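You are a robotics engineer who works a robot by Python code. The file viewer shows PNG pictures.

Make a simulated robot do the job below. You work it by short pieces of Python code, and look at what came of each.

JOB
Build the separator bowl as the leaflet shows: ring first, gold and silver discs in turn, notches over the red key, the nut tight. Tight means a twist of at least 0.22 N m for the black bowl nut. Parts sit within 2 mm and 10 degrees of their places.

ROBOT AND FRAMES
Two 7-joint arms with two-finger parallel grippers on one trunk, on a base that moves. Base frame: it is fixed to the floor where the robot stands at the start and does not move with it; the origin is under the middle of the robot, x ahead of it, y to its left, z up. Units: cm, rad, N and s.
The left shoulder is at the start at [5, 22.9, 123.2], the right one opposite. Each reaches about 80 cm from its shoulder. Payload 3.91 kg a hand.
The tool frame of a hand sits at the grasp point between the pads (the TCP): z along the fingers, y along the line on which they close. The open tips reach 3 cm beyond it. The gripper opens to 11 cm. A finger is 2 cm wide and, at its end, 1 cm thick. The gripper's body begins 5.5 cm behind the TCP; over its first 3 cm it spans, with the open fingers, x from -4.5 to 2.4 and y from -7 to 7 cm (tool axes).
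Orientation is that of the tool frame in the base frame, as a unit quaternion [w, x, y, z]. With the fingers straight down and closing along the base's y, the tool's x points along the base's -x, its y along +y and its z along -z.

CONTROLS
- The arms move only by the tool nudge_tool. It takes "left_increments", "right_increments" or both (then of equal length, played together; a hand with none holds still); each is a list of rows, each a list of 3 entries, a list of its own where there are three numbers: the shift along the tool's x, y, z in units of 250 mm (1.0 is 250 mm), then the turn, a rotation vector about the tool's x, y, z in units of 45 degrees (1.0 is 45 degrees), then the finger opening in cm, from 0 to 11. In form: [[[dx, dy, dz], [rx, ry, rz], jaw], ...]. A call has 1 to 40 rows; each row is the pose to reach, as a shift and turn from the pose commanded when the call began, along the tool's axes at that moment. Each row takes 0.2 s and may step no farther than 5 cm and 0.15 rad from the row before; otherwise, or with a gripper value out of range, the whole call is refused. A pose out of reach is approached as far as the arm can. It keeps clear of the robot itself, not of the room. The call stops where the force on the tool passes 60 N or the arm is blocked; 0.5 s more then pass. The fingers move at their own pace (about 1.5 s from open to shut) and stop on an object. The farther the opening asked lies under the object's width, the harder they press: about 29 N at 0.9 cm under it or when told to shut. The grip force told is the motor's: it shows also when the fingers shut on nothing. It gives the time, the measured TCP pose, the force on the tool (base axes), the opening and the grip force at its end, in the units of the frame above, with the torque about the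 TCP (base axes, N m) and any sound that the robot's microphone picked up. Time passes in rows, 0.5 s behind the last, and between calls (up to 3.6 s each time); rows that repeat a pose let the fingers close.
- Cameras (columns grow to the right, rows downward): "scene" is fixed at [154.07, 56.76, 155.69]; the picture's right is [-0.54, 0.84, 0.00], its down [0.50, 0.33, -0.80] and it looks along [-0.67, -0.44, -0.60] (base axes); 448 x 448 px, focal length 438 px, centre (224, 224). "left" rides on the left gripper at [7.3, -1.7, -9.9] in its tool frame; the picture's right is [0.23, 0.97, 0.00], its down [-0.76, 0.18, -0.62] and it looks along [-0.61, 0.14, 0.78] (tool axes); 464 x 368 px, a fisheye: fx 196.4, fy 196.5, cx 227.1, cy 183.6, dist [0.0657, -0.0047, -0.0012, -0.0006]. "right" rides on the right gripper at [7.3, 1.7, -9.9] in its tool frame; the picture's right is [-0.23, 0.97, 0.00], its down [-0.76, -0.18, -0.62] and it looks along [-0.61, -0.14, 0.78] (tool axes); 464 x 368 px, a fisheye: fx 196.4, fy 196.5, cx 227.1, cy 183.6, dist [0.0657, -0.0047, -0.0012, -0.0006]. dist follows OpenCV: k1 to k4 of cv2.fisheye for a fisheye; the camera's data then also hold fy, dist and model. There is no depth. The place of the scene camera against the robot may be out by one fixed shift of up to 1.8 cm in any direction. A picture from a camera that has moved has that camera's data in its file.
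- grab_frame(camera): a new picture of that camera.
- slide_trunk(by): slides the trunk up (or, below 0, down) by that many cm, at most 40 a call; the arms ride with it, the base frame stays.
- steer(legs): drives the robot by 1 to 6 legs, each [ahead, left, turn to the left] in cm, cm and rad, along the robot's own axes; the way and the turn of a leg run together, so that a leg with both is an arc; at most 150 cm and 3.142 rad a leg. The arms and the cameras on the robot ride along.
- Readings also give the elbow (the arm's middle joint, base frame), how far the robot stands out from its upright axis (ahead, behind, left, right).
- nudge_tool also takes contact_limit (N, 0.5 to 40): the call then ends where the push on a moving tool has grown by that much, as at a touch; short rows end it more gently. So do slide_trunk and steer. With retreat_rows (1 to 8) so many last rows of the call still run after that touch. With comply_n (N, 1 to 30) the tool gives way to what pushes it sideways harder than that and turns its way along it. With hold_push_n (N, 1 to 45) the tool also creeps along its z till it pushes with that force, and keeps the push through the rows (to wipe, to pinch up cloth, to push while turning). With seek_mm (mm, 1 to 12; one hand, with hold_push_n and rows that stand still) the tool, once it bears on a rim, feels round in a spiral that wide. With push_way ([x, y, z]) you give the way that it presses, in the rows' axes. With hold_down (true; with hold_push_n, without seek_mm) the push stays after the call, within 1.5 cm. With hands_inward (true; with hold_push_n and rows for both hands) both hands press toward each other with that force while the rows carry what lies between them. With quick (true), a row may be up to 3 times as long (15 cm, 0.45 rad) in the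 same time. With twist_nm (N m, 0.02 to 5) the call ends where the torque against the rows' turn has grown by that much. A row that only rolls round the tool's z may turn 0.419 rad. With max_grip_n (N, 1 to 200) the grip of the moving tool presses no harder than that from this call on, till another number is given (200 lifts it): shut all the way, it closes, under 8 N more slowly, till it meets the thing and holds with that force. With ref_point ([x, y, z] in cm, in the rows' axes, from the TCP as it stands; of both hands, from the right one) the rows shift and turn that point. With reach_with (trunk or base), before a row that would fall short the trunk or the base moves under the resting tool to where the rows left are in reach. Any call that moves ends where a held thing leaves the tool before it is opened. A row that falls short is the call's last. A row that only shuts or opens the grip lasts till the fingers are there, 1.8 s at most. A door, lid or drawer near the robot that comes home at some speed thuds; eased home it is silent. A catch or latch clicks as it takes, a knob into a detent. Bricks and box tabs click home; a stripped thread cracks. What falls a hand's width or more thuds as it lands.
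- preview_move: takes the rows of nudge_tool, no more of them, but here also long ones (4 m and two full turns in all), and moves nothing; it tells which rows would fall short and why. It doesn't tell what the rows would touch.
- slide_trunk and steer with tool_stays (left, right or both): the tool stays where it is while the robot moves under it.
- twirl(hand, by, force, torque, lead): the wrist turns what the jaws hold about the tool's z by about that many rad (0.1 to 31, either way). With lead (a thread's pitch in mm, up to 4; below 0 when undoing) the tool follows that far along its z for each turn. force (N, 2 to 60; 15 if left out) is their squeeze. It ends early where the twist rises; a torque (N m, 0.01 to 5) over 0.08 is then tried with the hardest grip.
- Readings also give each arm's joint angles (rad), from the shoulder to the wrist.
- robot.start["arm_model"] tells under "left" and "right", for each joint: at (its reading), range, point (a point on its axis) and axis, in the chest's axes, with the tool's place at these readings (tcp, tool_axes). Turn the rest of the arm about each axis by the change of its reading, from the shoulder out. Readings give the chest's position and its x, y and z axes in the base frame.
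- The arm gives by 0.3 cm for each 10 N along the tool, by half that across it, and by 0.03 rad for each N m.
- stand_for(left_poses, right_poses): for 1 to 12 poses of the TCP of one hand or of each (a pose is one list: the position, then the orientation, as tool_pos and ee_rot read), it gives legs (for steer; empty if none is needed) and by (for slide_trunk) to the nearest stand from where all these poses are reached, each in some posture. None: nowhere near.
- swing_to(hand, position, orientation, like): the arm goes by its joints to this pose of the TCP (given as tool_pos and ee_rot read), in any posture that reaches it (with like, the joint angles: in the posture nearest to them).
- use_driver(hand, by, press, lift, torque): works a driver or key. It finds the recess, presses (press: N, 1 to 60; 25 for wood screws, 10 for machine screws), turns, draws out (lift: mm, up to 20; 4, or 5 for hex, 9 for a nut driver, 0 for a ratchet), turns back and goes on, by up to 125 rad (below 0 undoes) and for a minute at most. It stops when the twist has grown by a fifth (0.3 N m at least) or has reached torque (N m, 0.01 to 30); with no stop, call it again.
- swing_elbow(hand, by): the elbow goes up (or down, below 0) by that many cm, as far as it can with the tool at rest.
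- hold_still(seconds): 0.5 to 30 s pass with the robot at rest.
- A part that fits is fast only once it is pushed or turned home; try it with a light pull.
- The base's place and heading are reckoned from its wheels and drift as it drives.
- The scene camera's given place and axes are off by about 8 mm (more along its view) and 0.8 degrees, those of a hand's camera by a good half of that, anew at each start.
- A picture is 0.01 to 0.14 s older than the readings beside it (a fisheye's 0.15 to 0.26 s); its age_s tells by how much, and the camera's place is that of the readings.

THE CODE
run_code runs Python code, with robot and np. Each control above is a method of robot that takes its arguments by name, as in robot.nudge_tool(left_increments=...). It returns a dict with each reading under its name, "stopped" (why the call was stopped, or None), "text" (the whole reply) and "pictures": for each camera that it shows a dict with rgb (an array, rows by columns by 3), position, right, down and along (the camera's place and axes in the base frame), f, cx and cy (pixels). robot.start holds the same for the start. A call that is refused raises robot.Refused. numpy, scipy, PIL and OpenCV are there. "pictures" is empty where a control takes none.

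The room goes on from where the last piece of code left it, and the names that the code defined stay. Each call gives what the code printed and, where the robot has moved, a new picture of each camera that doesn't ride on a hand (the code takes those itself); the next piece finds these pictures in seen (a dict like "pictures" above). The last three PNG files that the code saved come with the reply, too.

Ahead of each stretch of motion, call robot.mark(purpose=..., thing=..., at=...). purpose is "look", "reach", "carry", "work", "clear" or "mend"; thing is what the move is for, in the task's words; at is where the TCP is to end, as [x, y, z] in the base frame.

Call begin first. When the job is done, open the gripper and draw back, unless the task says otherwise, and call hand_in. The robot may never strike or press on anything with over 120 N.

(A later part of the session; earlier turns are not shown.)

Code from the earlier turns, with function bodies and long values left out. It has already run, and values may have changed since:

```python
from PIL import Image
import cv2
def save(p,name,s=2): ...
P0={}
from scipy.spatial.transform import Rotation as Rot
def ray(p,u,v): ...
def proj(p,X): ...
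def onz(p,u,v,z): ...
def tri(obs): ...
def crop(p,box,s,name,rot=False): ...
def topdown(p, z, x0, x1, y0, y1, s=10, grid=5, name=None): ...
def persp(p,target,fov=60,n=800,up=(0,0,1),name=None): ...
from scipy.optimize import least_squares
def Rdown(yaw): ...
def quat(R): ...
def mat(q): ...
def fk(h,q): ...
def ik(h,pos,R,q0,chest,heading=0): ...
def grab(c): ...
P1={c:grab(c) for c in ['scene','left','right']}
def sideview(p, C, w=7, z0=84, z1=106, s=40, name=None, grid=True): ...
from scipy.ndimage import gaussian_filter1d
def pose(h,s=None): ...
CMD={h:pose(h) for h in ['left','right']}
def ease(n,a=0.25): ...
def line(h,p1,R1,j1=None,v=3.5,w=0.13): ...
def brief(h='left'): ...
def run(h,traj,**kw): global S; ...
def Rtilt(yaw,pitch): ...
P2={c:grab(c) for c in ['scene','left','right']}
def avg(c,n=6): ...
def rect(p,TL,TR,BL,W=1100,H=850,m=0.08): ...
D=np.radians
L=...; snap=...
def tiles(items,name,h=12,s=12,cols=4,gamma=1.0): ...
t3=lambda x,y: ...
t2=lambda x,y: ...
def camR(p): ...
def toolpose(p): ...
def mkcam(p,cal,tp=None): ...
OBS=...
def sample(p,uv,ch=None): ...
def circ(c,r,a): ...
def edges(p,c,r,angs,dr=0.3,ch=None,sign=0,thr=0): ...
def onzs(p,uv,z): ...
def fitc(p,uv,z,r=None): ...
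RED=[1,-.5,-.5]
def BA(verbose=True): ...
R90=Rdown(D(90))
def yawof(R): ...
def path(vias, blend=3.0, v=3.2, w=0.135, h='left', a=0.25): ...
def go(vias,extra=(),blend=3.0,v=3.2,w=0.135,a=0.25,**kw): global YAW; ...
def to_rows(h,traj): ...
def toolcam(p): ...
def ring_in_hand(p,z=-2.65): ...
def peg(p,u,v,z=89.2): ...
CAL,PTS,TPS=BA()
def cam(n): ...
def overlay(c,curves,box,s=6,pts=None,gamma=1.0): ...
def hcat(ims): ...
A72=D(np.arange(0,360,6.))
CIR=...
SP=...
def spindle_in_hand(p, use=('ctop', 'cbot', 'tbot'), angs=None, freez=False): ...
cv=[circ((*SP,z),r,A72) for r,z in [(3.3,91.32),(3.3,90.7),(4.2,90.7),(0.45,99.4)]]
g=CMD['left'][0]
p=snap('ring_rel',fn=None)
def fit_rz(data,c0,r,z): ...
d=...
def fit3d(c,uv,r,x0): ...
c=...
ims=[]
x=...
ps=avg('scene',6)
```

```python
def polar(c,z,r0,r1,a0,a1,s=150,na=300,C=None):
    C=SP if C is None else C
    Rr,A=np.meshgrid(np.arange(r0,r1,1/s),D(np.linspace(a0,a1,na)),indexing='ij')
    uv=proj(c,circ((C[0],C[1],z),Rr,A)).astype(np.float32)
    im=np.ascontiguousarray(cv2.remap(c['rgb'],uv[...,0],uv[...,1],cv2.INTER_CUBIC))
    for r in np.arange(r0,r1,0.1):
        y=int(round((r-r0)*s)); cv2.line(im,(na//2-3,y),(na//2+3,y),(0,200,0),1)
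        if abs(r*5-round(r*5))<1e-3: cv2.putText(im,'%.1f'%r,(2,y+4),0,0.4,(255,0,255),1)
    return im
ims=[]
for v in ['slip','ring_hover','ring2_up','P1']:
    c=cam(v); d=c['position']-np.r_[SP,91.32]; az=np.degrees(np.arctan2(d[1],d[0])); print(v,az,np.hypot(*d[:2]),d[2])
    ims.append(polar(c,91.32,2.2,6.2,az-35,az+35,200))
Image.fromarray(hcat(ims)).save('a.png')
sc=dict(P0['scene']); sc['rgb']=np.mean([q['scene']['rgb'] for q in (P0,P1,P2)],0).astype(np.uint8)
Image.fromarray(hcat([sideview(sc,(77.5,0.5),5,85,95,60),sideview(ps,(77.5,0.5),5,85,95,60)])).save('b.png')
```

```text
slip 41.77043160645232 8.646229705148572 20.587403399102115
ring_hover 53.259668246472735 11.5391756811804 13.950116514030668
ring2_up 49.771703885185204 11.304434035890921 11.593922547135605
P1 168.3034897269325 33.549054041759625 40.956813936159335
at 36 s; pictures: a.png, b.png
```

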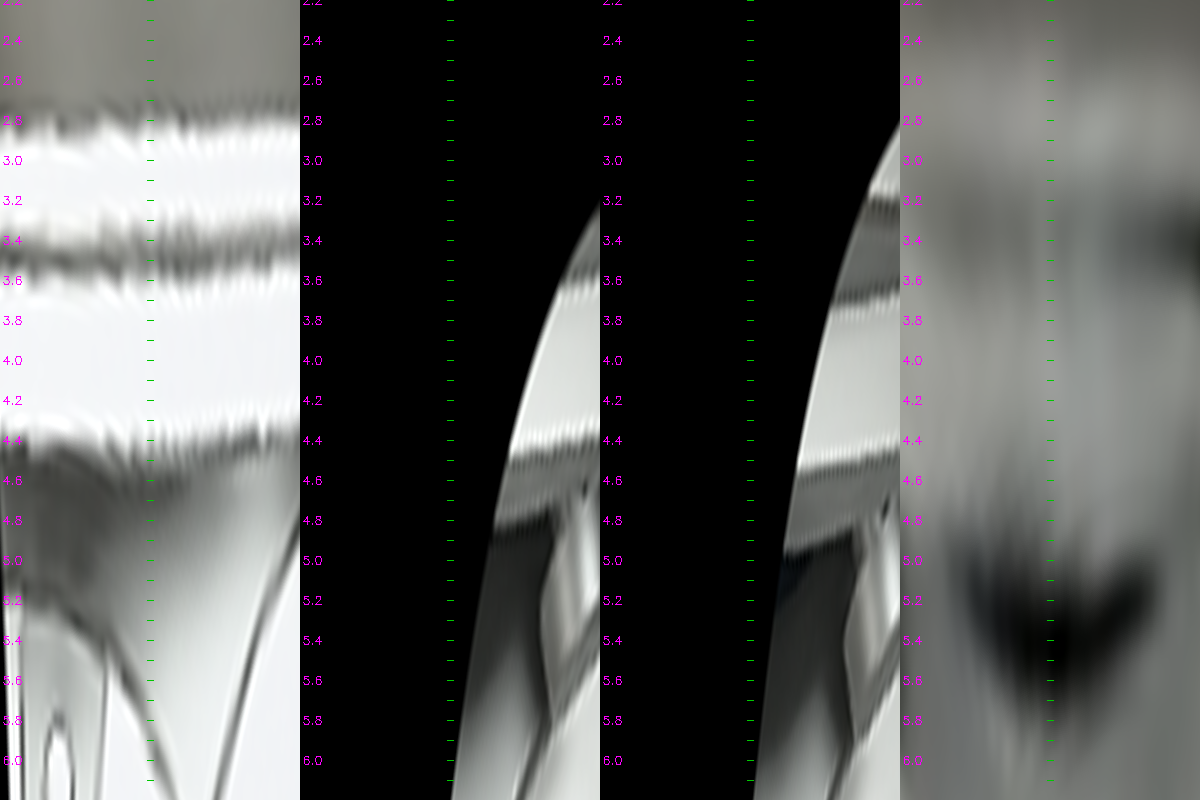

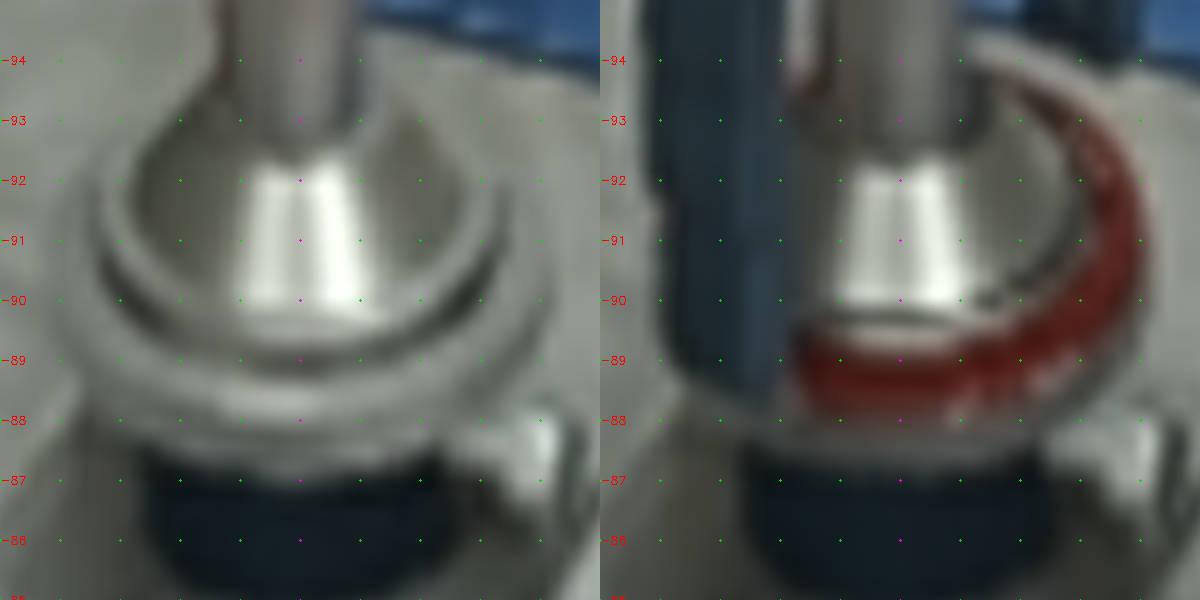

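```python
def disc_fit(data,x0,free=False):
    # data: cameras; fits centre of the top flat's edge
    x=np.array(x0,float)
    for it in range(3):
        rays=[]
        for c,ch in data:
            d=c['position']-x[:3]; az=np.degrees(np.arctan2(d[1],d[0]))
            uv=edges(c,x[:3],x[3],az+np.arange(-80,80,3),0.25,ch); rays.append((c['position'],np.array([ray(c,*q)[1] for q in uv])))
        f=lambda x:np.concatenate([np.linalg.norm((o+d*((x[2]-o[2])/d[:,2])[:,None])[:,:2]-x[:2],axis=1)-x[3] for o,d in rays])
        s=least_squares(f,x,loss='soft_l1',f_scale=0.02); x=s.x
    return x,np.median(np.abs(s.fun))
def stripe(c,C,zr,dz=1.6,r0=2.95,r1=1.8):
    a=np.arange(0,360,0.5); T,A=np.meshgrid(np.linspace(.15,.85,12),D(a),indexing='ij')
    X=circ((C[0],C[1],0),r0+(r1-r0)*T,A); X[...,2]=zr+dz*T
    uv=proj(c,X); r=sample(c,uv,[1,0,0]); g=sample(c,uv,[0,1,0]); s=((r-g)/(r+g+10)).mean(0); s-=np.median(s)
    k=gaussian_filter1d(s,8,mode='wrap').argmax(); idx=np.arange(k-30,k+31); w=np.clip(s[idx%720]/s[k],0.25,0.75)-0.25
    return ((idx*w).sum()/w.sum()*0.5+180)%360-180,round(s[k],2)
GB=[1,0,-1]
for k in 'EF': print(k,disc_fit([(cam(v),GB) for v in ['P1','sp_hover','sp_low']],[*PTS['p'+k][:2],87.4,3.0]))
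for k in 'ABCDEF': print(k,[stripe(cam(v),PTS['p'+k],87.55) for v in ['P1','sp_hover']])
def prof(z): return np.interp(z,[85,90.9,91.3,92.7,94.8,94.9,96.6,96.7,99.4,99.45],[4.3,4.3,3.3,3.1,1.9,1.2,1.2,.6,.6,-50])
def clear_sp(tr,w=None):
    m=99
    for p,R,j in tr:
        j=j if w is None else w
        Q=np.array([[x,s*(j/2+y),z] for x in(-1,0,1) for s in(-1,1) for y in(0,1.5) for z in(3,1,-2,-5)])@R.T+p
        m=min(m,(np.linalg.norm(Q[:,:2]-SP,axis=1)-prof(Q[:,2])).min())
    return m
YAW=D(90)
vias=[((77.4,-1.0,103),D(80),8.0),((63.3,-13.35,99.5),D(-22),6.8),((63.3,-13.35,94),D(-27),6.8)]
print(clear_sp(path(vias,[6,4],v=0.5,w=0.02)),len(path(vias,[6,4])))
robot.mark(purpose="reach",thing="gold disc",at=[63.3,-13.35,89.9])
go(vias,blend=[6,4])
p=snap('F_hover',s=3)
```

```text
E (array([61.919, -6.218, 87.681,  2.936]), np.float64(0.014508563134966401))
F (array([ 63.463, -13.297,  87.702,   2.939]), np.float64(0.016477549506112243))
A [(np.float64(81.77751066641656), np.float32(0.31)), (np.float64(87.73960338511228), np.float32(0.12))]
B [(np.float64(-33.0116820360231), np.float32(0.16)), (np.float64(-33.94864016265592), np.float32(0.51))]
C [(np.float64(-111.98380299555231), np.float32(0.26)), (np.float64(67.58378820941692), np.float32(0.01))]
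D [(np.float64(-64.3685306538357), np.float32(0.19)), (np.float64(-65.88742768231498), np.float32(0.53))]
E [(np.float64(-9.152235844132406), np.float32(0.04)), (np.float64(-8.436321247823457), np.float32(0.36))]
F [(np.float64(172.6726980597624), np.float32(0.3)), (np.float64(86.1302577161673), np.float32(0.06))]
1.1392143961352579 20
t 40.3 pos [ 63.25 -13.38  93.89] cmd [ 63.3  -13.35  94.  ] yaw -26.8 z [-0.001  0.004 -1.   ] F [0.7, -0.5, 0.0] T [-0.04, 0.0, 0.0] w 6.92 grip 0.1 q [1.447, 0.056, -1.749, 1.447, -1.672, 1.379, -2.197] chest [20.84, -7.39, 123.11] stopped None
    stops so far: 1
at 40 s; pictures: scene, a.png
```

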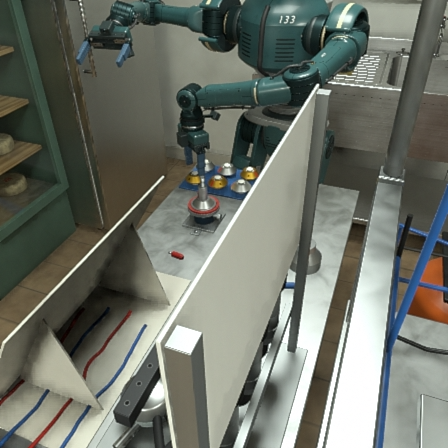

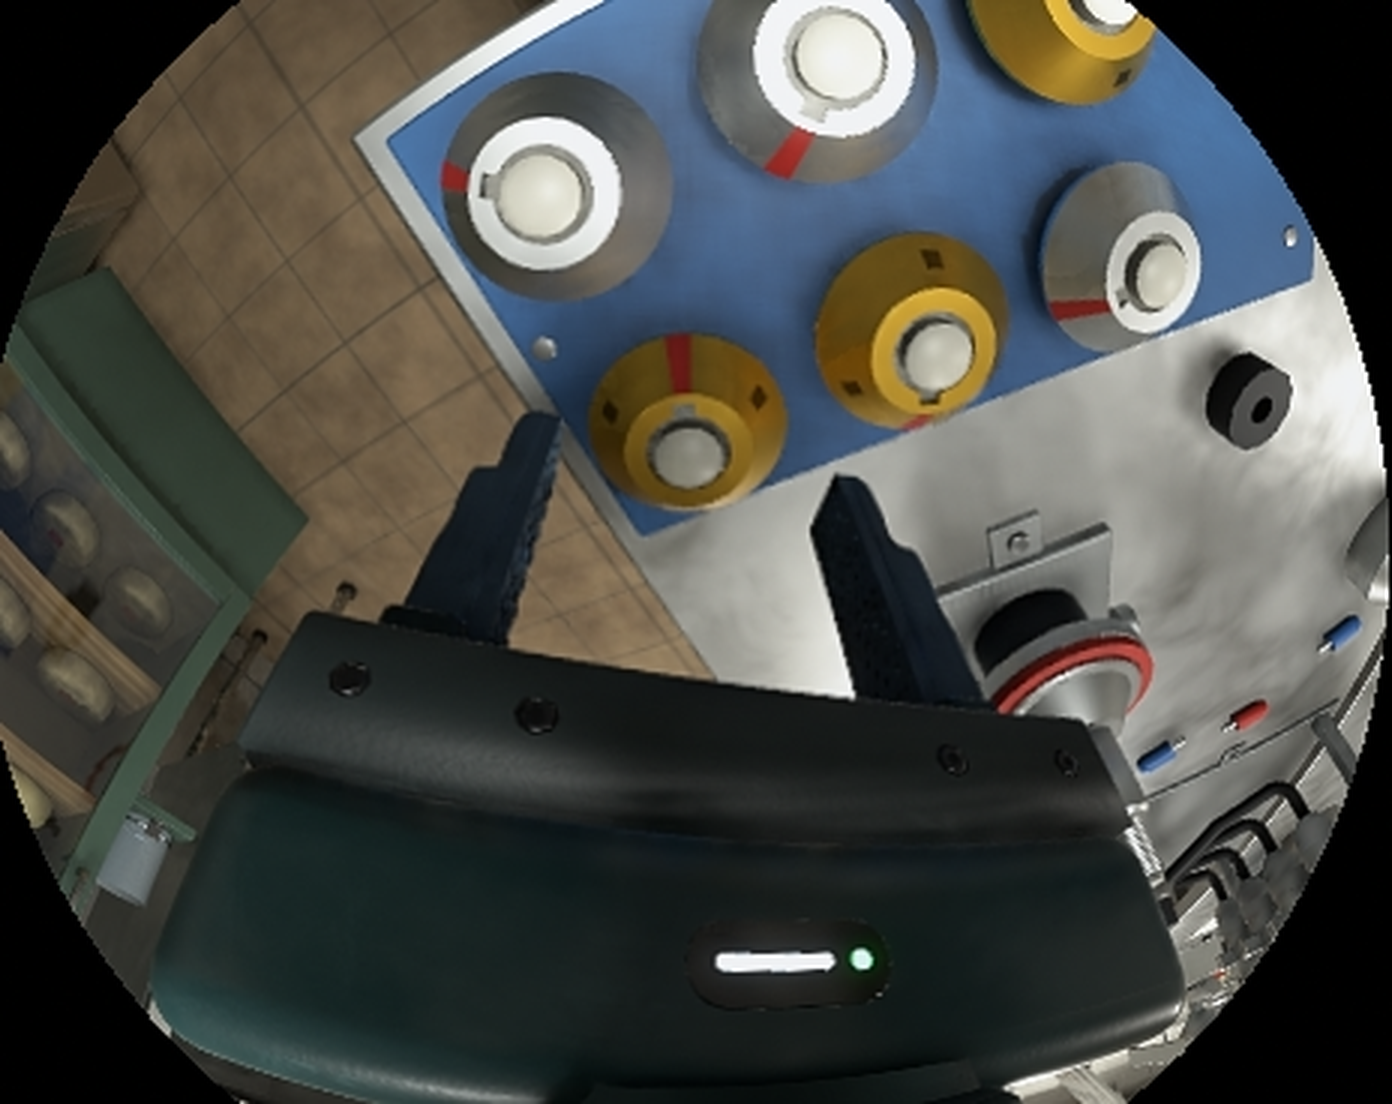

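```python
def peg(p,u,v,z=89.55):
    c=mkcam(p,CAL); x=onz(c,u,v,z)
    for it in range(2):
        uv=edges(c,(x[0],x[1],z),0.94,range(0,360,6),0.2,[0,0,1],-1); x,e=fitc(c,uv,z)
    return tuple(proj(c,[x[0],x[1],z])),x,e
n='F_hover'
for k,uv in {'mats':(1290,236),'nut':(1261,409),'boltN':(1019,543),'plc':(1112,529),'matd':(644,534),'matc':(1313,282)}.items(): OBS[k][n]=t3(*uv)
OBS['mats2']={n:t3(545,348),'sp_hover':t3(1131,102)}
for k,uv in {'pB':(839,57),'pC':(540,196),'pD':(1162,277),'pE':(938,357),'pF':(688,457)}.items():
    uv2,x,e=peg(L[n],*t3(*uv)); OBS[k][n]=uv2; print(k,x,round(e,3))
CAL,PTS,TPS=BA()
for k in 'EF': print(k,'rim',disc_fit([(cam(v),GB) for v in ['P1','sp_hover','sp_low','F_hover']],[*PTS['p'+k][:2],87.65,2.95]))
for k in 'BCD': print(k,'top',disc_fit([(cam(v),None) for v in ['P1','sp_hover','F_hover']],[*PTS['p'+k][:2],89.15,1.78]))
for k in 'BCDEF': print(k,stripe(cam(n),PTS['p'+k],87.75,1.4))
c=cam(n); F=PTS['pF']
cv=[circ((F[0],F[1],z),r,A72) for r,z in [(2.95,87.7),(1.78,89.15),(1.2,89.15),(0.95,89.55)]]
Image.fromarray(overlay(c,cv,(185,100,275,180),11)).save('a.png')
Image.fromarray(hcat([sideview(c,SP,5,85,95,60),sideview(avg('scene',6),(77.5,0.5),5,85,95,60)])).save('b.png')
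```

```text
pB [54.299 -8.033  0.94 ] 0.008
pC [ 55.861 -15.14    0.939] 0.008
pD [60.259  0.644  0.887] 0.029
pE [61.841 -6.382  0.939] 0.008
pF [ 63.406 -13.467   0.939] 0.01
cal [ 0.21  -0.499  0.026 -0.007  0.    -0.004] sd [0.062 0.036 0.15  0.002 0.002 0.002] g [-0.067  0.044 -0.005  2.336 -6.35   4.513  2.481] rms 0.64 max 3.7
matc [61.86 12.45 86.31]
mats [59.98 10.37 86.37]
nut [66.84  9.57 87.28]
plc [72.3   3.31 86.4 ]
leafc [98.14 10.94 85.97]
ring [83.2  17.39 86.1 ]
boltF [83.14  1.18 86.  ]
boltN [72.   -1.37 86.3 ]
pl2 [82.75 -3.48 86.24]
pl3 [74.37 -5.44 86.92]
pl4 [80.93  5.16 85.86]
matd [ 67.97 -16.16  86.18]
pA [52.76 -0.84 89.59]
pB [54.26 -7.96 89.55]
pC [ 55.81 -15.09  89.54]
pD [60.29  0.81 89.52]
pE [61.85 -6.31 89.55]
pF [ 63.38 -13.41  89.53]
mats2 [ 60.24 -17.12  86.36]
F_hover [-0.002  0.032 -0.005  0.     0.    -0.002]
P1 [-0.006 -0.005  0.021  0.    -0.001  0.001]
ring_hover [-0.014 -0.058  0.024 -0.001  0.     0.   ]
slip [ 0.025 -0.001 -0.009  0.    -0.002  0.001]
sp_hover [-0.044  0.097  0.029  0.001  0.002  0.001]
sp_low [ 0.042 -0.046 -0.075 -0.001  0.    -0.   ]
E rim (array([61.893, -6.312, 87.71 ,  2.966]), np.float64(0.025162017676664705))
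F rim (array([ 63.432, -13.403,  87.719,   2.97 ]), np.float64(0.025133205134926895))
B top (array([54.292, -7.976, 89.327,  1.801]), np.float64(0.02458487560087097))
C top (array([ 55.848, -15.06 ,  89.341,   1.797]), np.float64(0.03343139879661117))
D top (array([60.333,  0.782, 89.248,  1.773]), np.float64(0.03341197196256496))
B (np.float64(-32.42618263339102), np.float32(0.52))
C (np.float64(-117.37985536816973), np.float32(0.51))
D (np.float64(-61.14992700987756), np.float32(0.52))
E (np.float64(-5.283758320701509), np.float32(0.19))
F (np.float64(172.59677632547488), np.float32(0.44))
at 40 s; pictures: a.png, b.png
```

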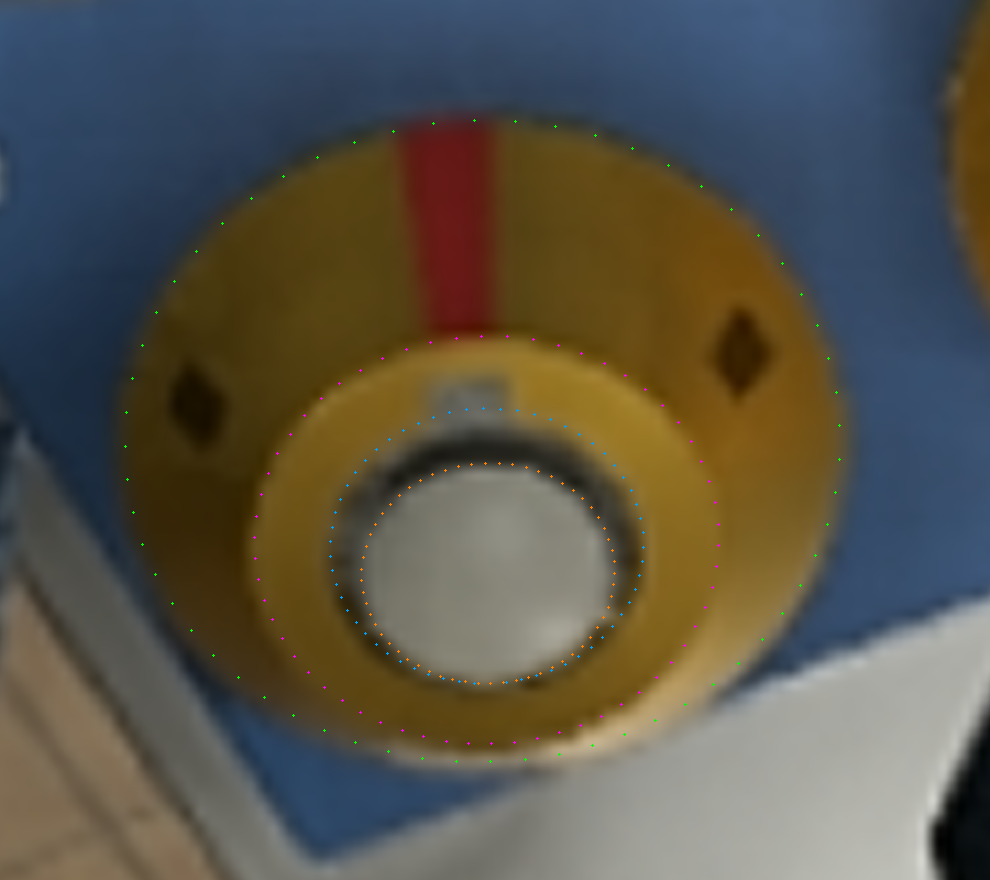

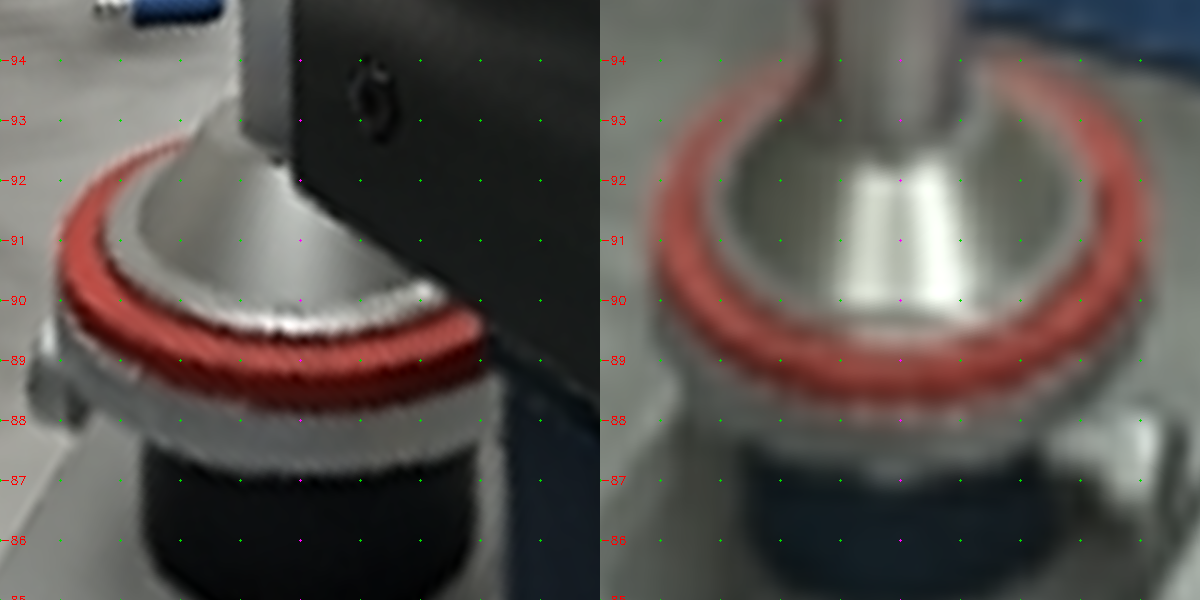

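```python
DISC={'F':np.array([63.42,-13.40]),'E':np.array([61.88,-6.31]),'D':np.array([60.33,0.80]),'B':np.array([54.29,-7.97]),'C':np.array([55.84,-15.07]),'A':np.array([52.75,-0.86])}
g=CMD['left'][0]+np.r_[DISC['F'],90.15]-TPS['F_hover'][0]; print(g)
R=Rdown(YAW)
go([(g,YAW,6.8)],extra=[(g,R,6.8),(g,R,0),(g,R,0)],v=1.3,a=0.35,max_grip_n=10)
p=snap('F_grip',fn=None)
def disc_in_hand(p,ch=None,z=-0.85,show='a.png',azs=(100,290)):
    c=toolcam(p); x=np.array([0,0,z,0,0.]); o=c['position']
    G=[(2.97,-1.6,np.arange(*azs,3)),(1.8,0,np.arange(100,290,3)),(1.18,0,np.r_[np.arange(100,172,4),np.arange(215,290,4)])]
    def ring3(x,r,dz,a):
        return (Rot.from_rotvec([x[3],x[4],0]).apply(circ((0,0,dz),r,a))+x[:3])
    for it in range(3):
        rays=[];UV=[]
        for r,dz,a in G:
            uv=edges(c,ring3(x,0,dz,[0.])[0],r,a,0.2 if r>1.5 else 0.12,ch); UV.append(uv); rays.append(np.array([ray(c,*q)[1] for q in uv]))
        def f(x):
            n=Rot.from_rotvec([x[3],x[4],0]).apply([0,0,1.]); res=[x[3:]*1.0]
            for (r,dz,a),d in zip(G,rays):
                C=x[:3]+n*dz; X=o+d*(((C-o)@n)/(d@n))[:,None]; res.append(np.linalg.norm(X-C,axis=1)-r)
            return np.concatenate(res)
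        s=least_squares(f,x,loss='soft_l1',f_scale=0.02); x=s.x
    st=stripe(c,x,x[2]-1.55,1.55)
    if show: Image.fromarray(overlay(c,[ring3(x,r,dz,A72) for r,dz,a in G],(170,85,295,225),7,np.vstack(UV),0.8)).save(show)
    return x,round(float(np.median(np.abs(s.fun))),3),st
print(disc_in_hand(p),toolpose(p)[0])
```

```text
[ 63.535 -13.48   90.296]
t 42.5 pos [ 63.64 -13.43  90.31] cmd [ 63.53 -13.48  90.3 ] yaw -26.8 z [ 0.     0.002 -1.   ] F [0.6, -0.5, 0.2] T [-0.01, -0.01, -0.03] w 5.93 grip 8.4 q [1.388, 0.035, -1.789, 1.382, -1.714, 1.325, -2.224] chest [20.84, -7.4, 123.11] stopped None
    stops so far: 1
(array([-0.184, -0.011, -0.738,  0.001, -0.022]), 0.019, (np.float64(-161.40788393456137), np.float32(0.44))) [ 63.607 -13.455  90.264]
at 43 s; pictures: scene, a.png
```

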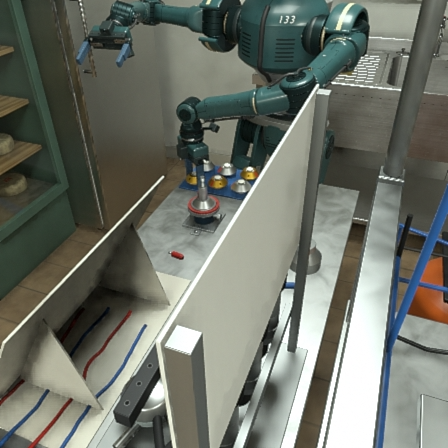

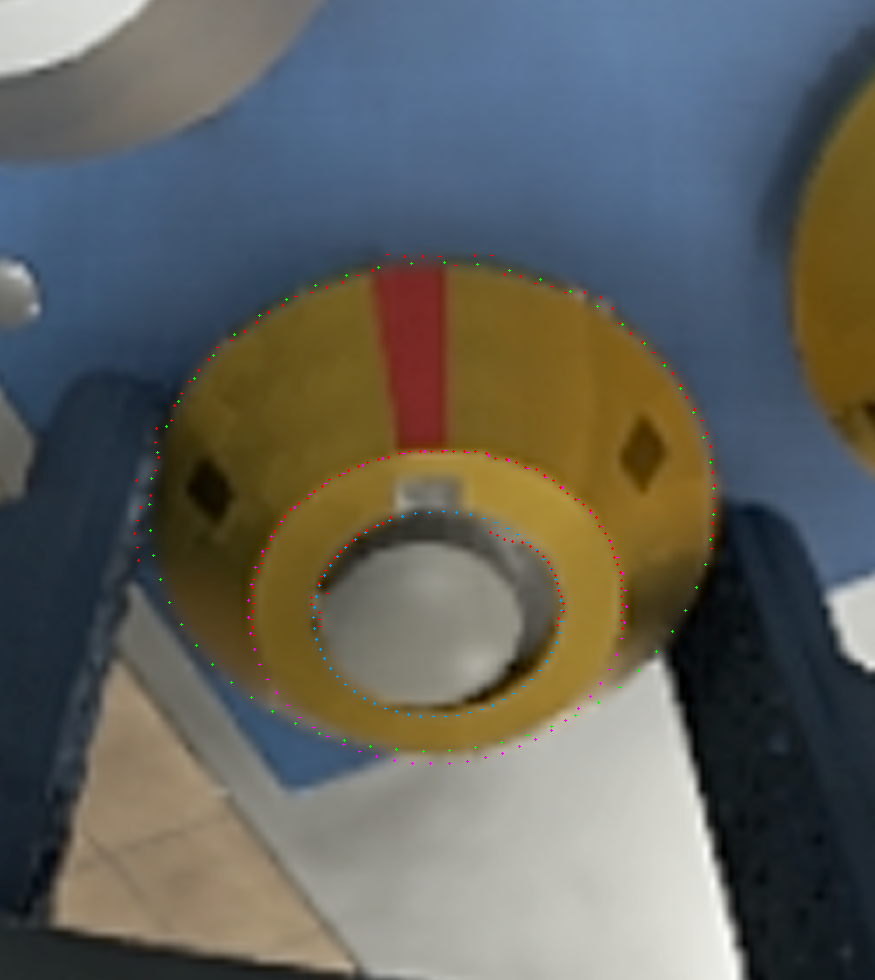

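```python
def key_az(c,C,z0,z1,r=1.38,a0=165,a1=220):
    a=np.arange(a0,a1,0.25); Z,A=np.meshgrid(np.linspace(z0,z1,15),D(a),indexing='ij')
    X=circ((C[0],C[1],0),r+0*A,A); X[...,2]=Z; uv=proj(c,X)
    R_=sample(c,uv,[1,0,0]); G_=sample(c,uv,[0,1,0]); s=(R_-G_).mean(0); s-=np.median(s); w=np.clip(s/s.max(),0.3,0.7)-0.3
    return (a*w).sum()/w.sum(), (w.sum()/0.4*0.25)*np.pi/180*r
for n in ['sp_low','ring_set','ring_rel']:
    x=spindle_in_hand(L[n])[0]; k=key_az(toolcam(L[n]),x,x[2]+0.3,x[2]+1.8); print(n,k,k[0]+np.degrees(yawof(toolpose(L[n])[1]))-360)
KEY=k[0]+90-360
yw=D(KEY+161.4); print(np.degrees(yw))
def rot2(v,a): return np.array([v[0]*np.cos(a)-v[1]*np.sin(a),v[0]*np.sin(a)+v[1]*np.cos(a)])
T=SP-rot2([-0.08,0],yw); g=CMD['left'][0]
vias=[((g[0],g[1],93.5),YAW,0),((g[0]+2.5,g[1]+2.5,104),YAW+0.35*(yw-YAW),0),((*T,104.6),yw,0),((*T,98.7),yw,0)]
bl=[2,7,2.0]
tr=path(vias,bl,v=0.3,w=0.02); print(min(p[2]-3 for p,R,j in tr if 0.8<np.linalg.norm(p[:2]-SP)<5.5),len(path(vias,bl,v=2.2,w=0.12,a=0.3)))
robot.mark(purpose="carry",thing="gold disc",at=[round(T[0],2),round(T[1],2),94.8])
go(vias,blend=bl,v=2.2,w=0.12,a=0.3)
p=snap('F_over',fn='b.png'); print(disc_in_hand(p),toolpose(p)[0])
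```

```text
sp_low (np.float64(192.2419608165166), np.float32(0.33198038)) -77.75997546421928
ring_set (np.float64(192.564207719486), np.float32(0.31991395)) -77.42864574649423
ring_rel (np.float64(192.1550089679896), np.float32(0.34210742)) -77.83449014705354
83.55500896798961
101.35802326672346 26
t 48.0 pos [77.54  0.01 98.58] cmd [77.53  0.08 98.7 ] yaw 83.7 z [ 0.005  0.007 -1.   ] F [-0.5, -0.1, -0.9] T [0.0, 0.0, 0.01] w 5.93 grip 8.0 q [1.513, 0.241, -1.658, 1.089, -1.581, 1.457, -0.829] chest [20.84, -7.39, 123.11] stopped None
    stops so far: 1
(array([-0.18 , -0.011, -0.808, -0.018,  0.016]), 0.023, (np.float64(-161.40319009023386), np.float32(0.43))) [77.618 -0.003 98.546]
at 48 s; pictures: scene, b.png, a.png
```

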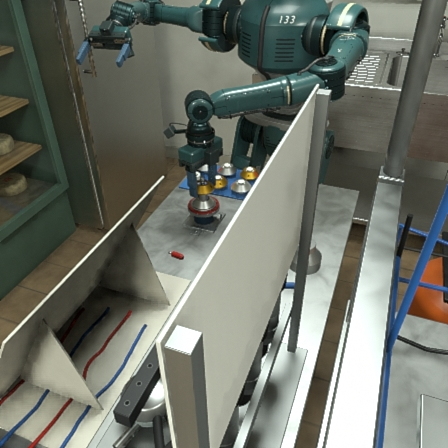

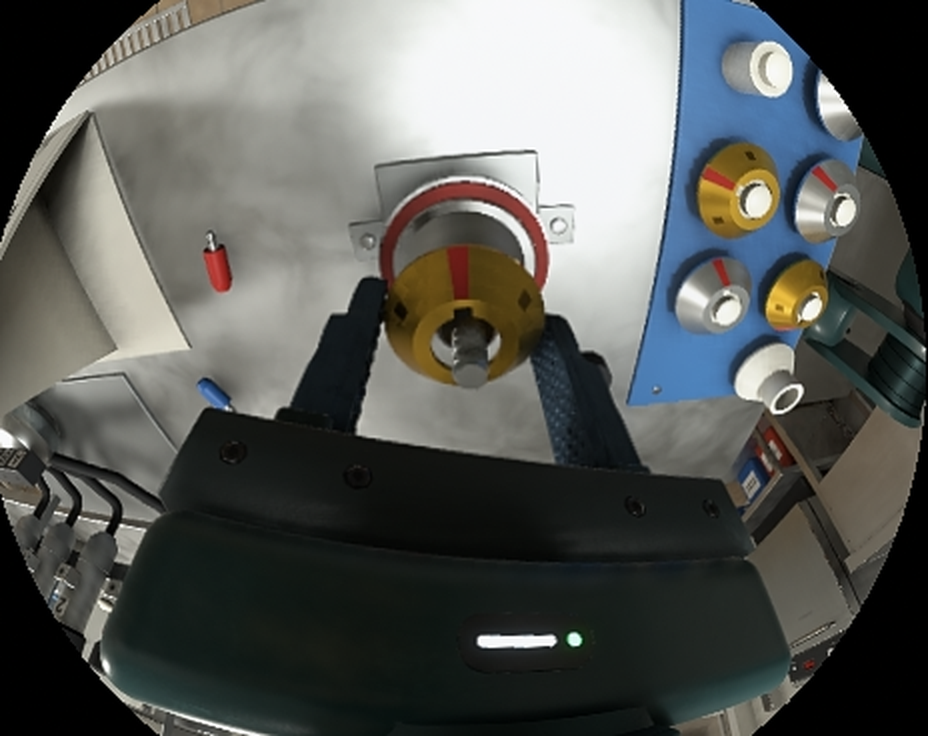

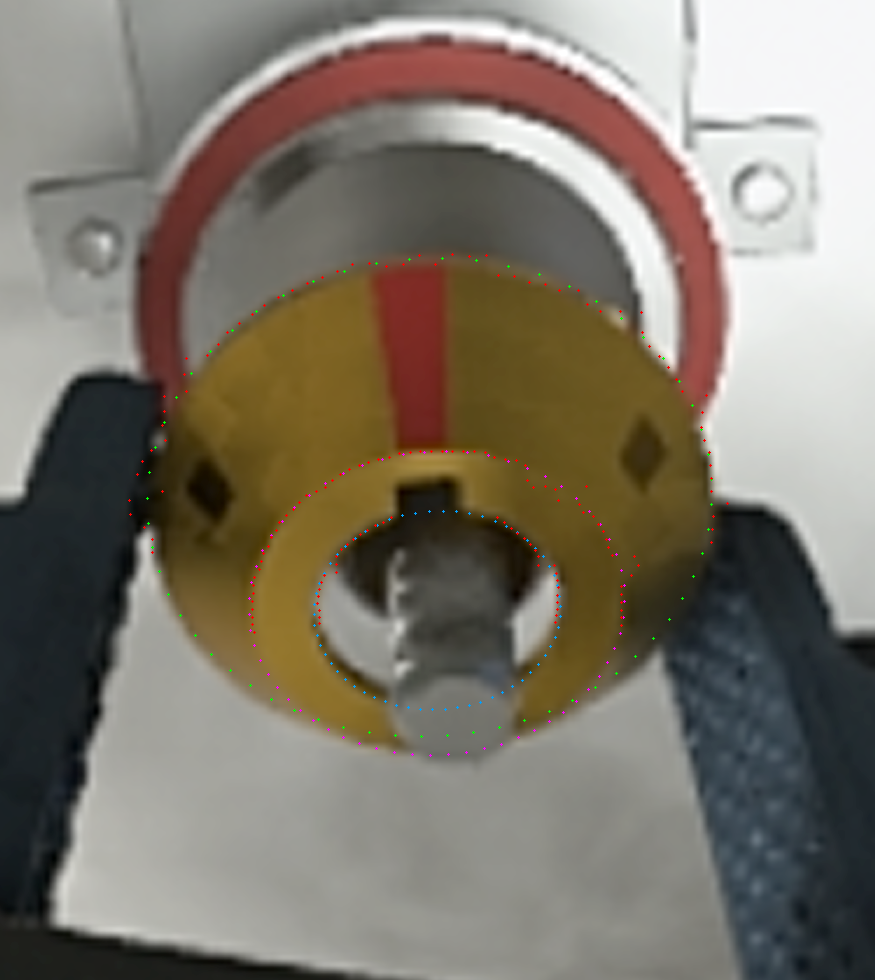

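```python
def ring_world(p,z=91.25,angs=np.arange(-150,-5,2)):
    c=mkcam(p,CAL); x=np.r_[SP,z]
    for it in range(3):
        uo=edges(c,x,4.02,angs,0.25,RED,-1); o=c['position']; d=np.array([ray(c,*q)[1] for q in uo])
        f=lambda x:np.r_[np.linalg.norm((o+d*((x[2]-o[2])/d[:,2])[:,None])[:,:2]-x[:2],axis=1)-4.03,(x[2]-z)*0.7]
        x=least_squares(f,x,loss='soft_l1',f_scale=0.02).x
    return x
p0=L['ring_rel']; t,R=toolpose(p0); sp0=t+R@Rdown(0).T@spindle_in_hand(p0)[0]; r0=ring_world(p0); print(sp0,r0)
RO=sp0[:2]-r0[:2]
def disc2(p,z=-0.9,ch=None,far=True):
    c=toolcam(p); x=np.array([-0.1,0,z]); o=c['position']
    G=[(2.97,-1.6,np.arange(125,255,3)),(1.8,0,np.arange(40,340,3)),(1.19,0,np.r_[np.arange(100,170,4),np.arange(220,290,4)])]
    for it in range(3):
        UV=[edges(c,x+[0,0,dz],r,a,0.2 if r>1.5 else 0.12,ch) for r,dz,a in G]; rays=[np.array([ray(c,*q)[1] for q in uv]) for uv in UV]
        f=lambda x:np.concatenate([[(x[2]-z)*1.5]]+[np.linalg.norm((o+d*((x[2]+dz-o[2])/d[:,2])[:,None])[:,:2]-x[:2],axis=1)-r for (r,dz,a),d in zip(G,rays)])
        s=least_squares(f,x,loss='soft_l1',f_scale=0.02); x=s.x
    Image.fromarray(overlay(c,[circ(x+[0,0,dz],r,A72) for r,dz,a in G],(170,85,295,225),7,np.vstack(UV),0.8)).save('a.png')
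    return x,stripe(c,x,x[2]-1.55,1.55)[0]%360,round(float(np.median(np.abs(s.fun))),3)
def offset(p,xh):
    t,R=toolpose(p); dw=t+R@Rdown(0).T@xh; rw=ring_world(p); print('part',dw,'spindle',rw[:2]+RO,'ring z',rw[2].round(2)); return rw[:2]+RO-dw[:2]
print(disc2(L['F_grip'])); xh,az,e=disc2(L['F_over']); print(xh,az,e)
off=offset(L['F_over'],xh); print(off)
```

```text
[77.539 -0.004 92.703] [77.564 -0.083 91.256]
(array([-0.118,  0.011, -0.891]), np.float64(198.68755388366287), 0.02)
[-0.165 -0.01  -0.799] 198.50147783793636 0.033
part [77.612 -0.164 97.746] spindle [77.452 -0.025] ring z 91.17
[-0.161  0.139]
at 48 s; pictures: a.png
```

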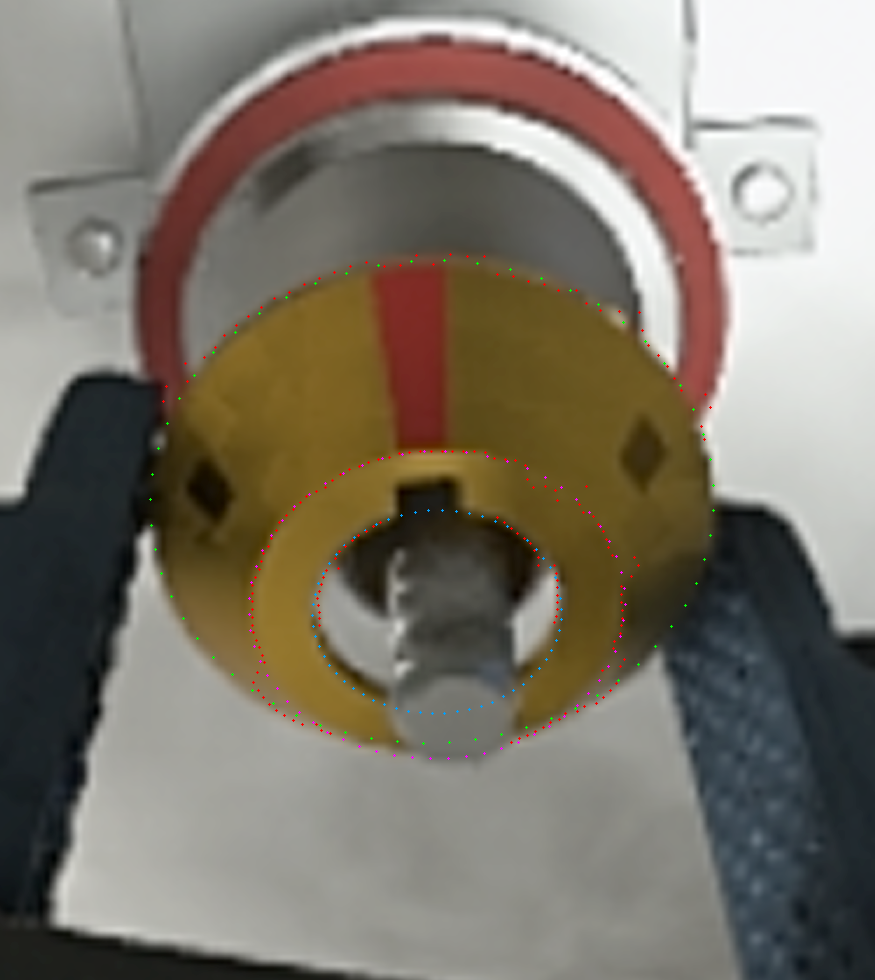

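```python
def stud(c,z=99.2,C=None,angs=np.arange(-10,200,4),r=0.53):
    x=np.array(SP if C is None else C)
    for it in range(3):
        uv=edges(c,(x[0],x[1],z),r,angs,0.2 if it==0 else 0.1); x,e=fitc(c,uv,z)
    return x,round(e,3)
for z in [99.0,99.2,99.4]:
    print(z,stud(cam('sp_hover'),z),onz(mkcam(L['F_over'],CAL),235.0,187.9,z))
c=mkcam(L['F_over'],CAL)
ims=[]
for C in [(77.452,-0.025),(77.6,-0.1)]:
    cv=[circ((*C,z),r,A72) for r,z in [(0.53,99.1),(1.11,96.35),(0.55,96.7),(2.84,91.32),(3.3,91.32)]]
    ims.append(overlay(c,cv,(190,85,275,205),8,gamma=0.7))
Image.fromarray(hcat(ims)).save('a.png')
```

```text
99.0 (array([77.512, -0.049,  0.581]), 0.013) [77.449  0.048 99.   ]
99.2 (array([77.542, -0.149,  0.573]), 0.013) [77.48  -0.119 99.2  ]
99.4 (array([77.572, -0.246,  0.564]), 0.012) [77.512 -0.286 99.4  ]
at 48 s; pictures: a.png
```

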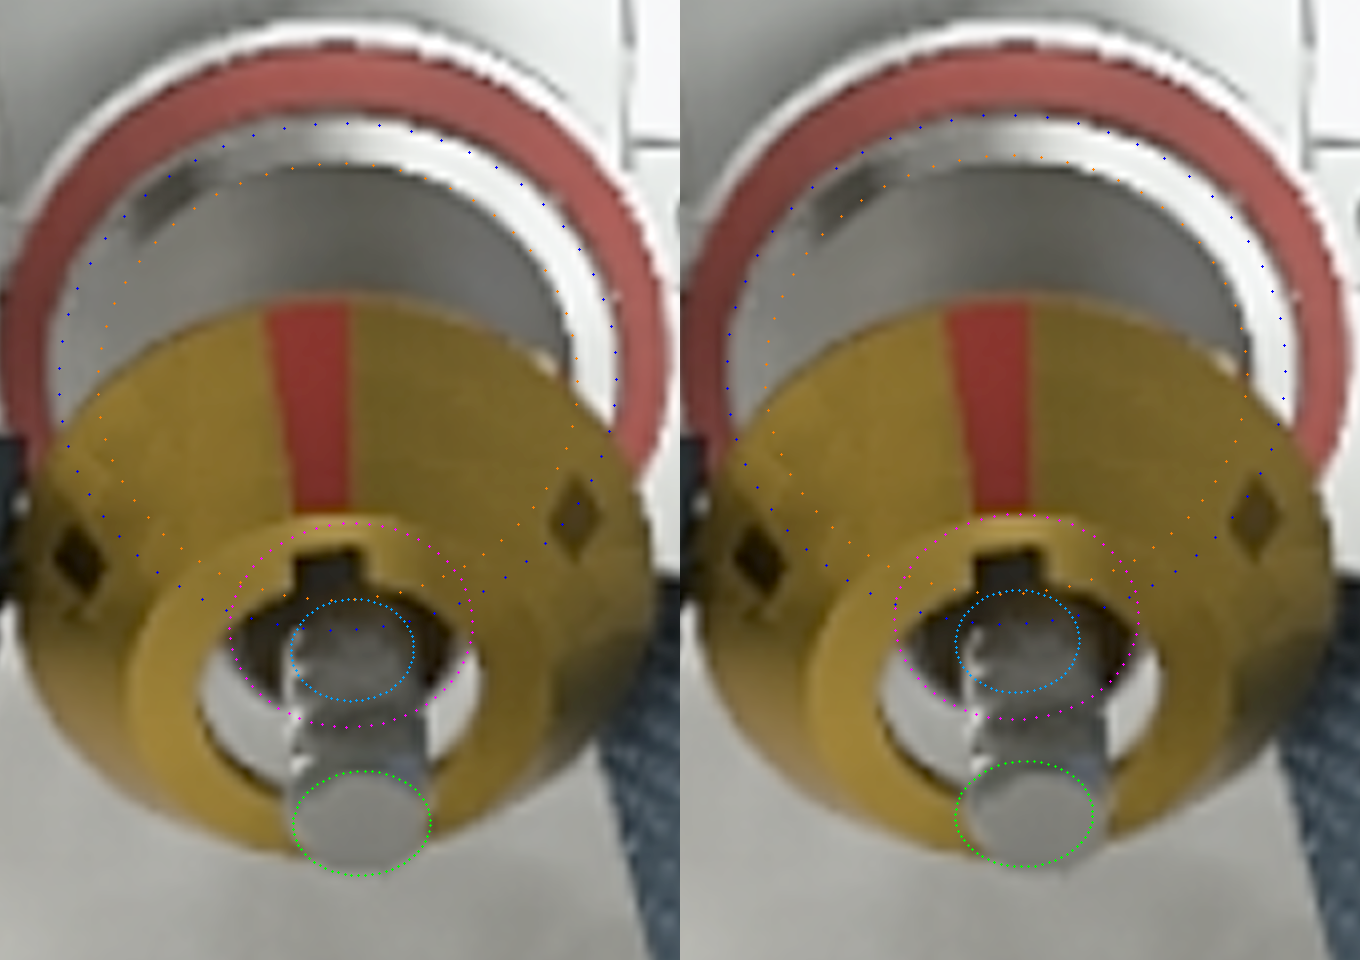

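```python
def lower(off,zend,dyaw=0,step=0.3,lim=3,jaw=0,first=0.15):
    global YAW
    g=CMD['left'][0].copy(); g[:2]+=off; YAW+=dyaw; R=Rdown(YAW); z0=g[2]
    n=int(np.ceil((z0-2*first-zend)/step)); zs=[z0-first]+list(np.linspace(z0-2*first,zend,n+1))
    run('left',[(np.array([g[0],g[1],z]),R,jaw) for z in zs],contact_limit=lim)
lower([-0.14,0.09],95.0)
p=snap('F_down',fn=None); print(disc2(p),toolpose(p)[0])
```

```text
t 49.7 pos [77.46  0.16 97.91] cmd [77.46  0.16 97.91] yaw 83.7 z [ 0.003  0.005 -1.   ] F [0.6, -0.2, 0.5] T [-0.01, -0.01, -0.03] w 5.93 grip 8.5 q [1.501, 0.244, -1.663, 1.096, -1.588, 1.443, -0.826] chest [20.84, -7.4, 123.11] stopped stopped in row 6 (left hand): the force on the tool changed by as much as was asked; the commanded pose now lies on the row's line, as far along as the tool got
    stops so far: 1 | stopped in row 6 (left hand): the force on the tool changed by as much as was asked; the commanded pose now lies on the row's line, as far along as the tool got
(array([-0.157,  0.002, -0.796]), np.float64(198.71445091109024), 0.044) [77.515  0.144 97.821]
at 50 s; pictures: scene, a.png
```

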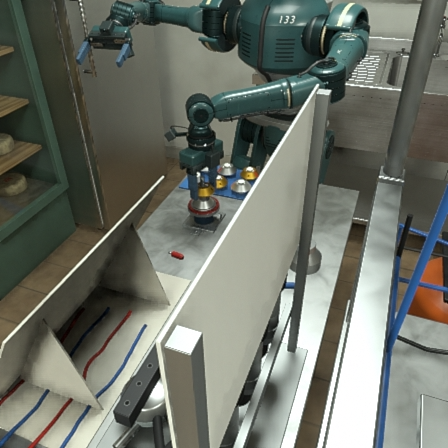

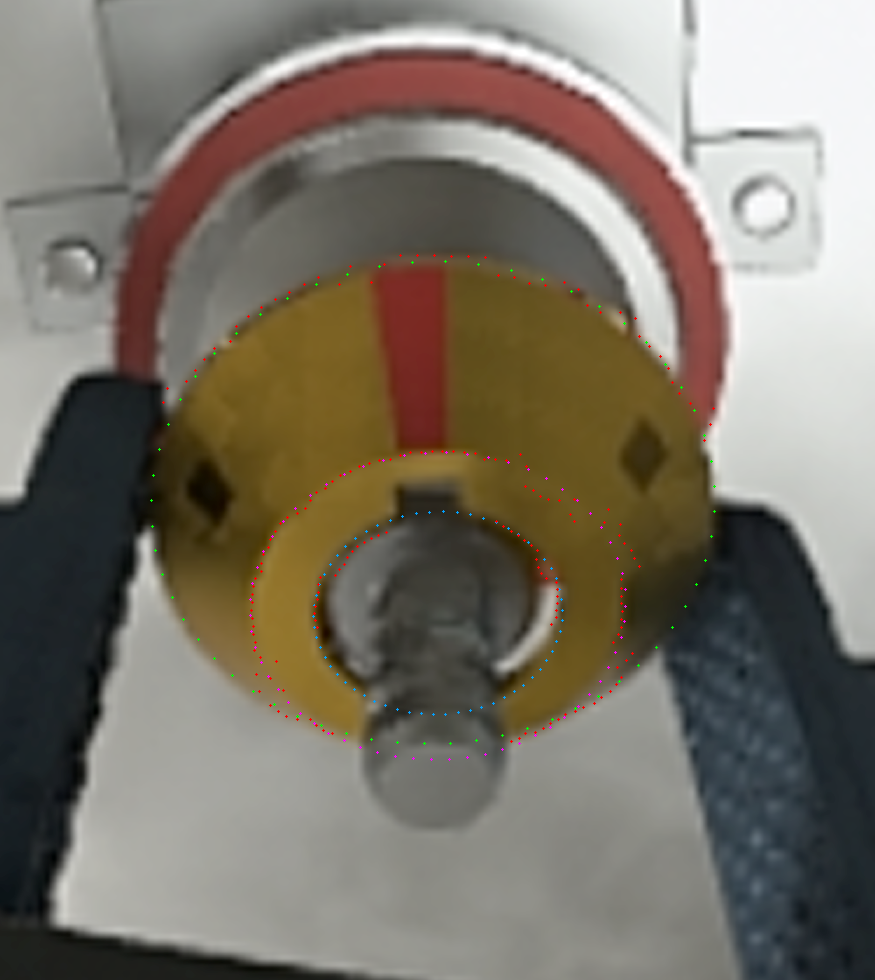

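```python
p=L['F_down']; xh=np.array([-0.115,0.005,-0.89])
print(offset(L['F_over'],xh)); print(offset(p,xh))
c=mkcam(p,CAL)
print(onz(c,170+435/7,85+785/7,99.1),onz(mkcam(L['F_over'],CAL),235.0,187.9,99.1))
def fkpose(s):
    pp,RR,_=fk('left',s['left_joint angles']); C=np.array(s['chest axes']).T; return C@pp+s['chest position'],C@RR
for n in ['sp_hover','sp_low','ring_set','F_hover','F_grip','F_over','F_down']:
    a,b=fkpose(L[n]['S']); print(n,'fk',a,b[:,2],'tp',toolpose(L[n])[0],toolpose(L[n])[1][:,2],'cmd',L[n]['cmd'][0])
rw=ring_world(p)[:2]+RO
cv=[circ((*rw,z),r,A72) for r,z in [(0.5,99.1),(1.11,96.35),(0.9,96.7),(2.84,91.32),(3.3,91.32)]]
Image.fromarray(overlay(c,cv,(190,85,275,210),9,gamma=0.7)).save('a.png')
```

```text
part [77.604 -0.112 97.655] spindle [77.452 -0.025] ring z 91.17
[-0.152  0.087]
part [77.5    0.035 96.93 ] spindle [77.544  0.116] ring z 91.23
[0.044 0.082]
[77.539  0.242 99.1  ] [77.464 -0.035 99.1  ]
sp_hover fk [ 77.488   0.112 104.029] [ 0.001  0.002 -1.   ] tp [ 77.572   0.062 103.876] [ 0.001  0.001 -1.   ] cmd [ 77.45   0.05 104.  ]
sp_low fk [77.417  0.117 95.717] [ 0.     0.001 -1.   ] tp [77.394  0.166 95.615] [-0.     0.001 -1.   ] cmd [77.45  0.12 95.6 ]
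ring_set fk [77.48   0.129 94.665] [-0.  0. -1.] tp [77.561  0.078 94.657] [ 0.     0.001 -1.   ] cmd [77.51  0.05 94.68]
F_hover fk [ 63.202 -13.293  93.832] [-0.002  0.006 -1.   ] tp [ 63.188 -13.302  93.859] [-0.002  0.005 -1.   ] cmd [ 63.3  -13.35  94.  ]
F_grip fk [ 63.594 -13.359  90.291] [-0.     0.006 -1.   ] tp [ 63.607 -13.455  90.264] [-0.001  0.004 -1.   ] cmd [ 63.535 -13.48   90.296]
F_over fk [77.597  0.023 98.714] [ 0.004  0.006 -1.   ] tp [77.618 -0.003 98.546] [ 0.004  0.006 -1.   ] cmd [77.535  0.085 98.7  ]
F_down fk [77.426  0.002 97.954] [ 0.005  0.004 -1.   ] tp [77.515  0.144 97.821] [ 0.003  0.005 -1.   ] cmd [77.46  0.16 97.91]
at 50 s; pictures: a.png
```

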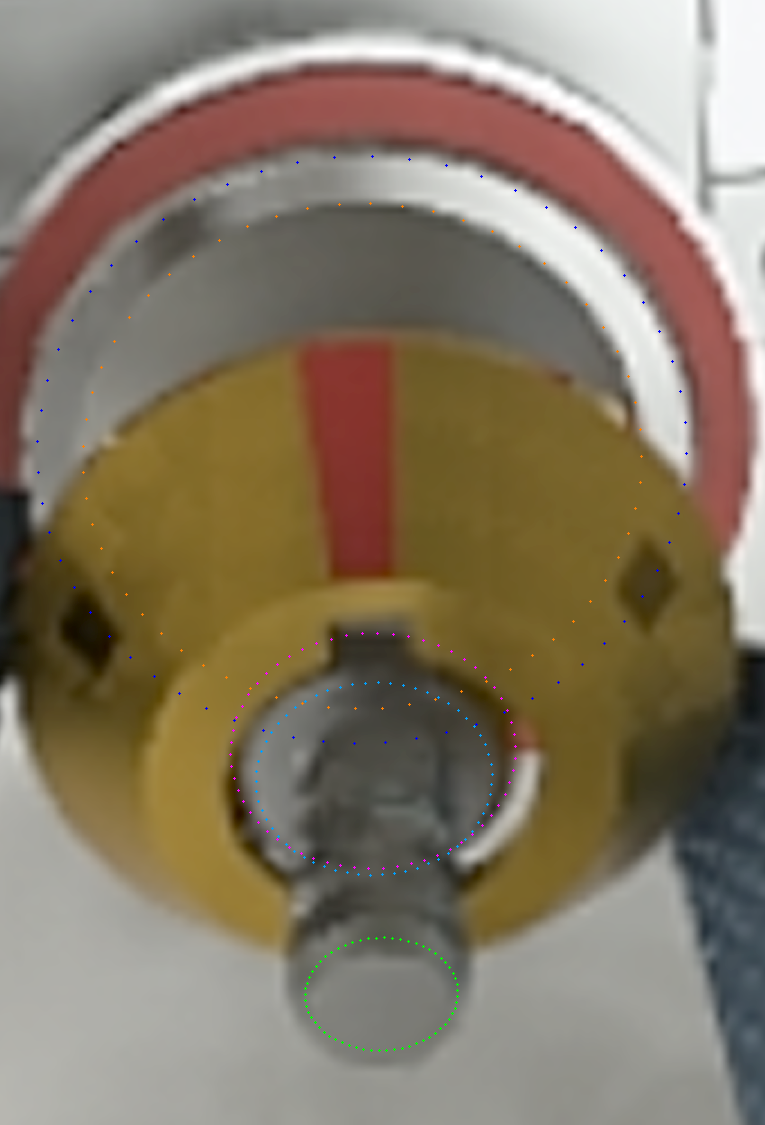

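```python
CMD['left']=(np.array([77.395,0.175,97.88]),Rdown(YAW))
lower([0.08,0.08],95.0,lim=5,step=0.25,first=0.06)
p=snap('F_down2',fn=None); print(disc2(p),toolpose(p)[0]); print(offset(p,xh))
```

```text
t 52.8 pos [77.64  0.17 95.02] cmd [77.47  0.26 95.  ] yaw 83.7 z [ 0.  0. -1.] F [2.5, 0.1, -0.1] T [-0.02, -0.02, 0.01] w 5.93 grip 8.0 q [1.454, 0.236, -1.677, 1.063, -1.607, 1.398, -0.845] chest [20.86, -7.4, 123.11] stopped None
    stops so far: 1
(array([-0.36 ,  0.011, -0.892]), np.float64(199.3250648851648), 0.049) [77.629  0.249 94.982]
part [77.611  0.136 94.092] spindle [77.57   0.041] ring z 91.0
[-0.041 -0.095]
at 53 s; pictures: scene, a.png
```

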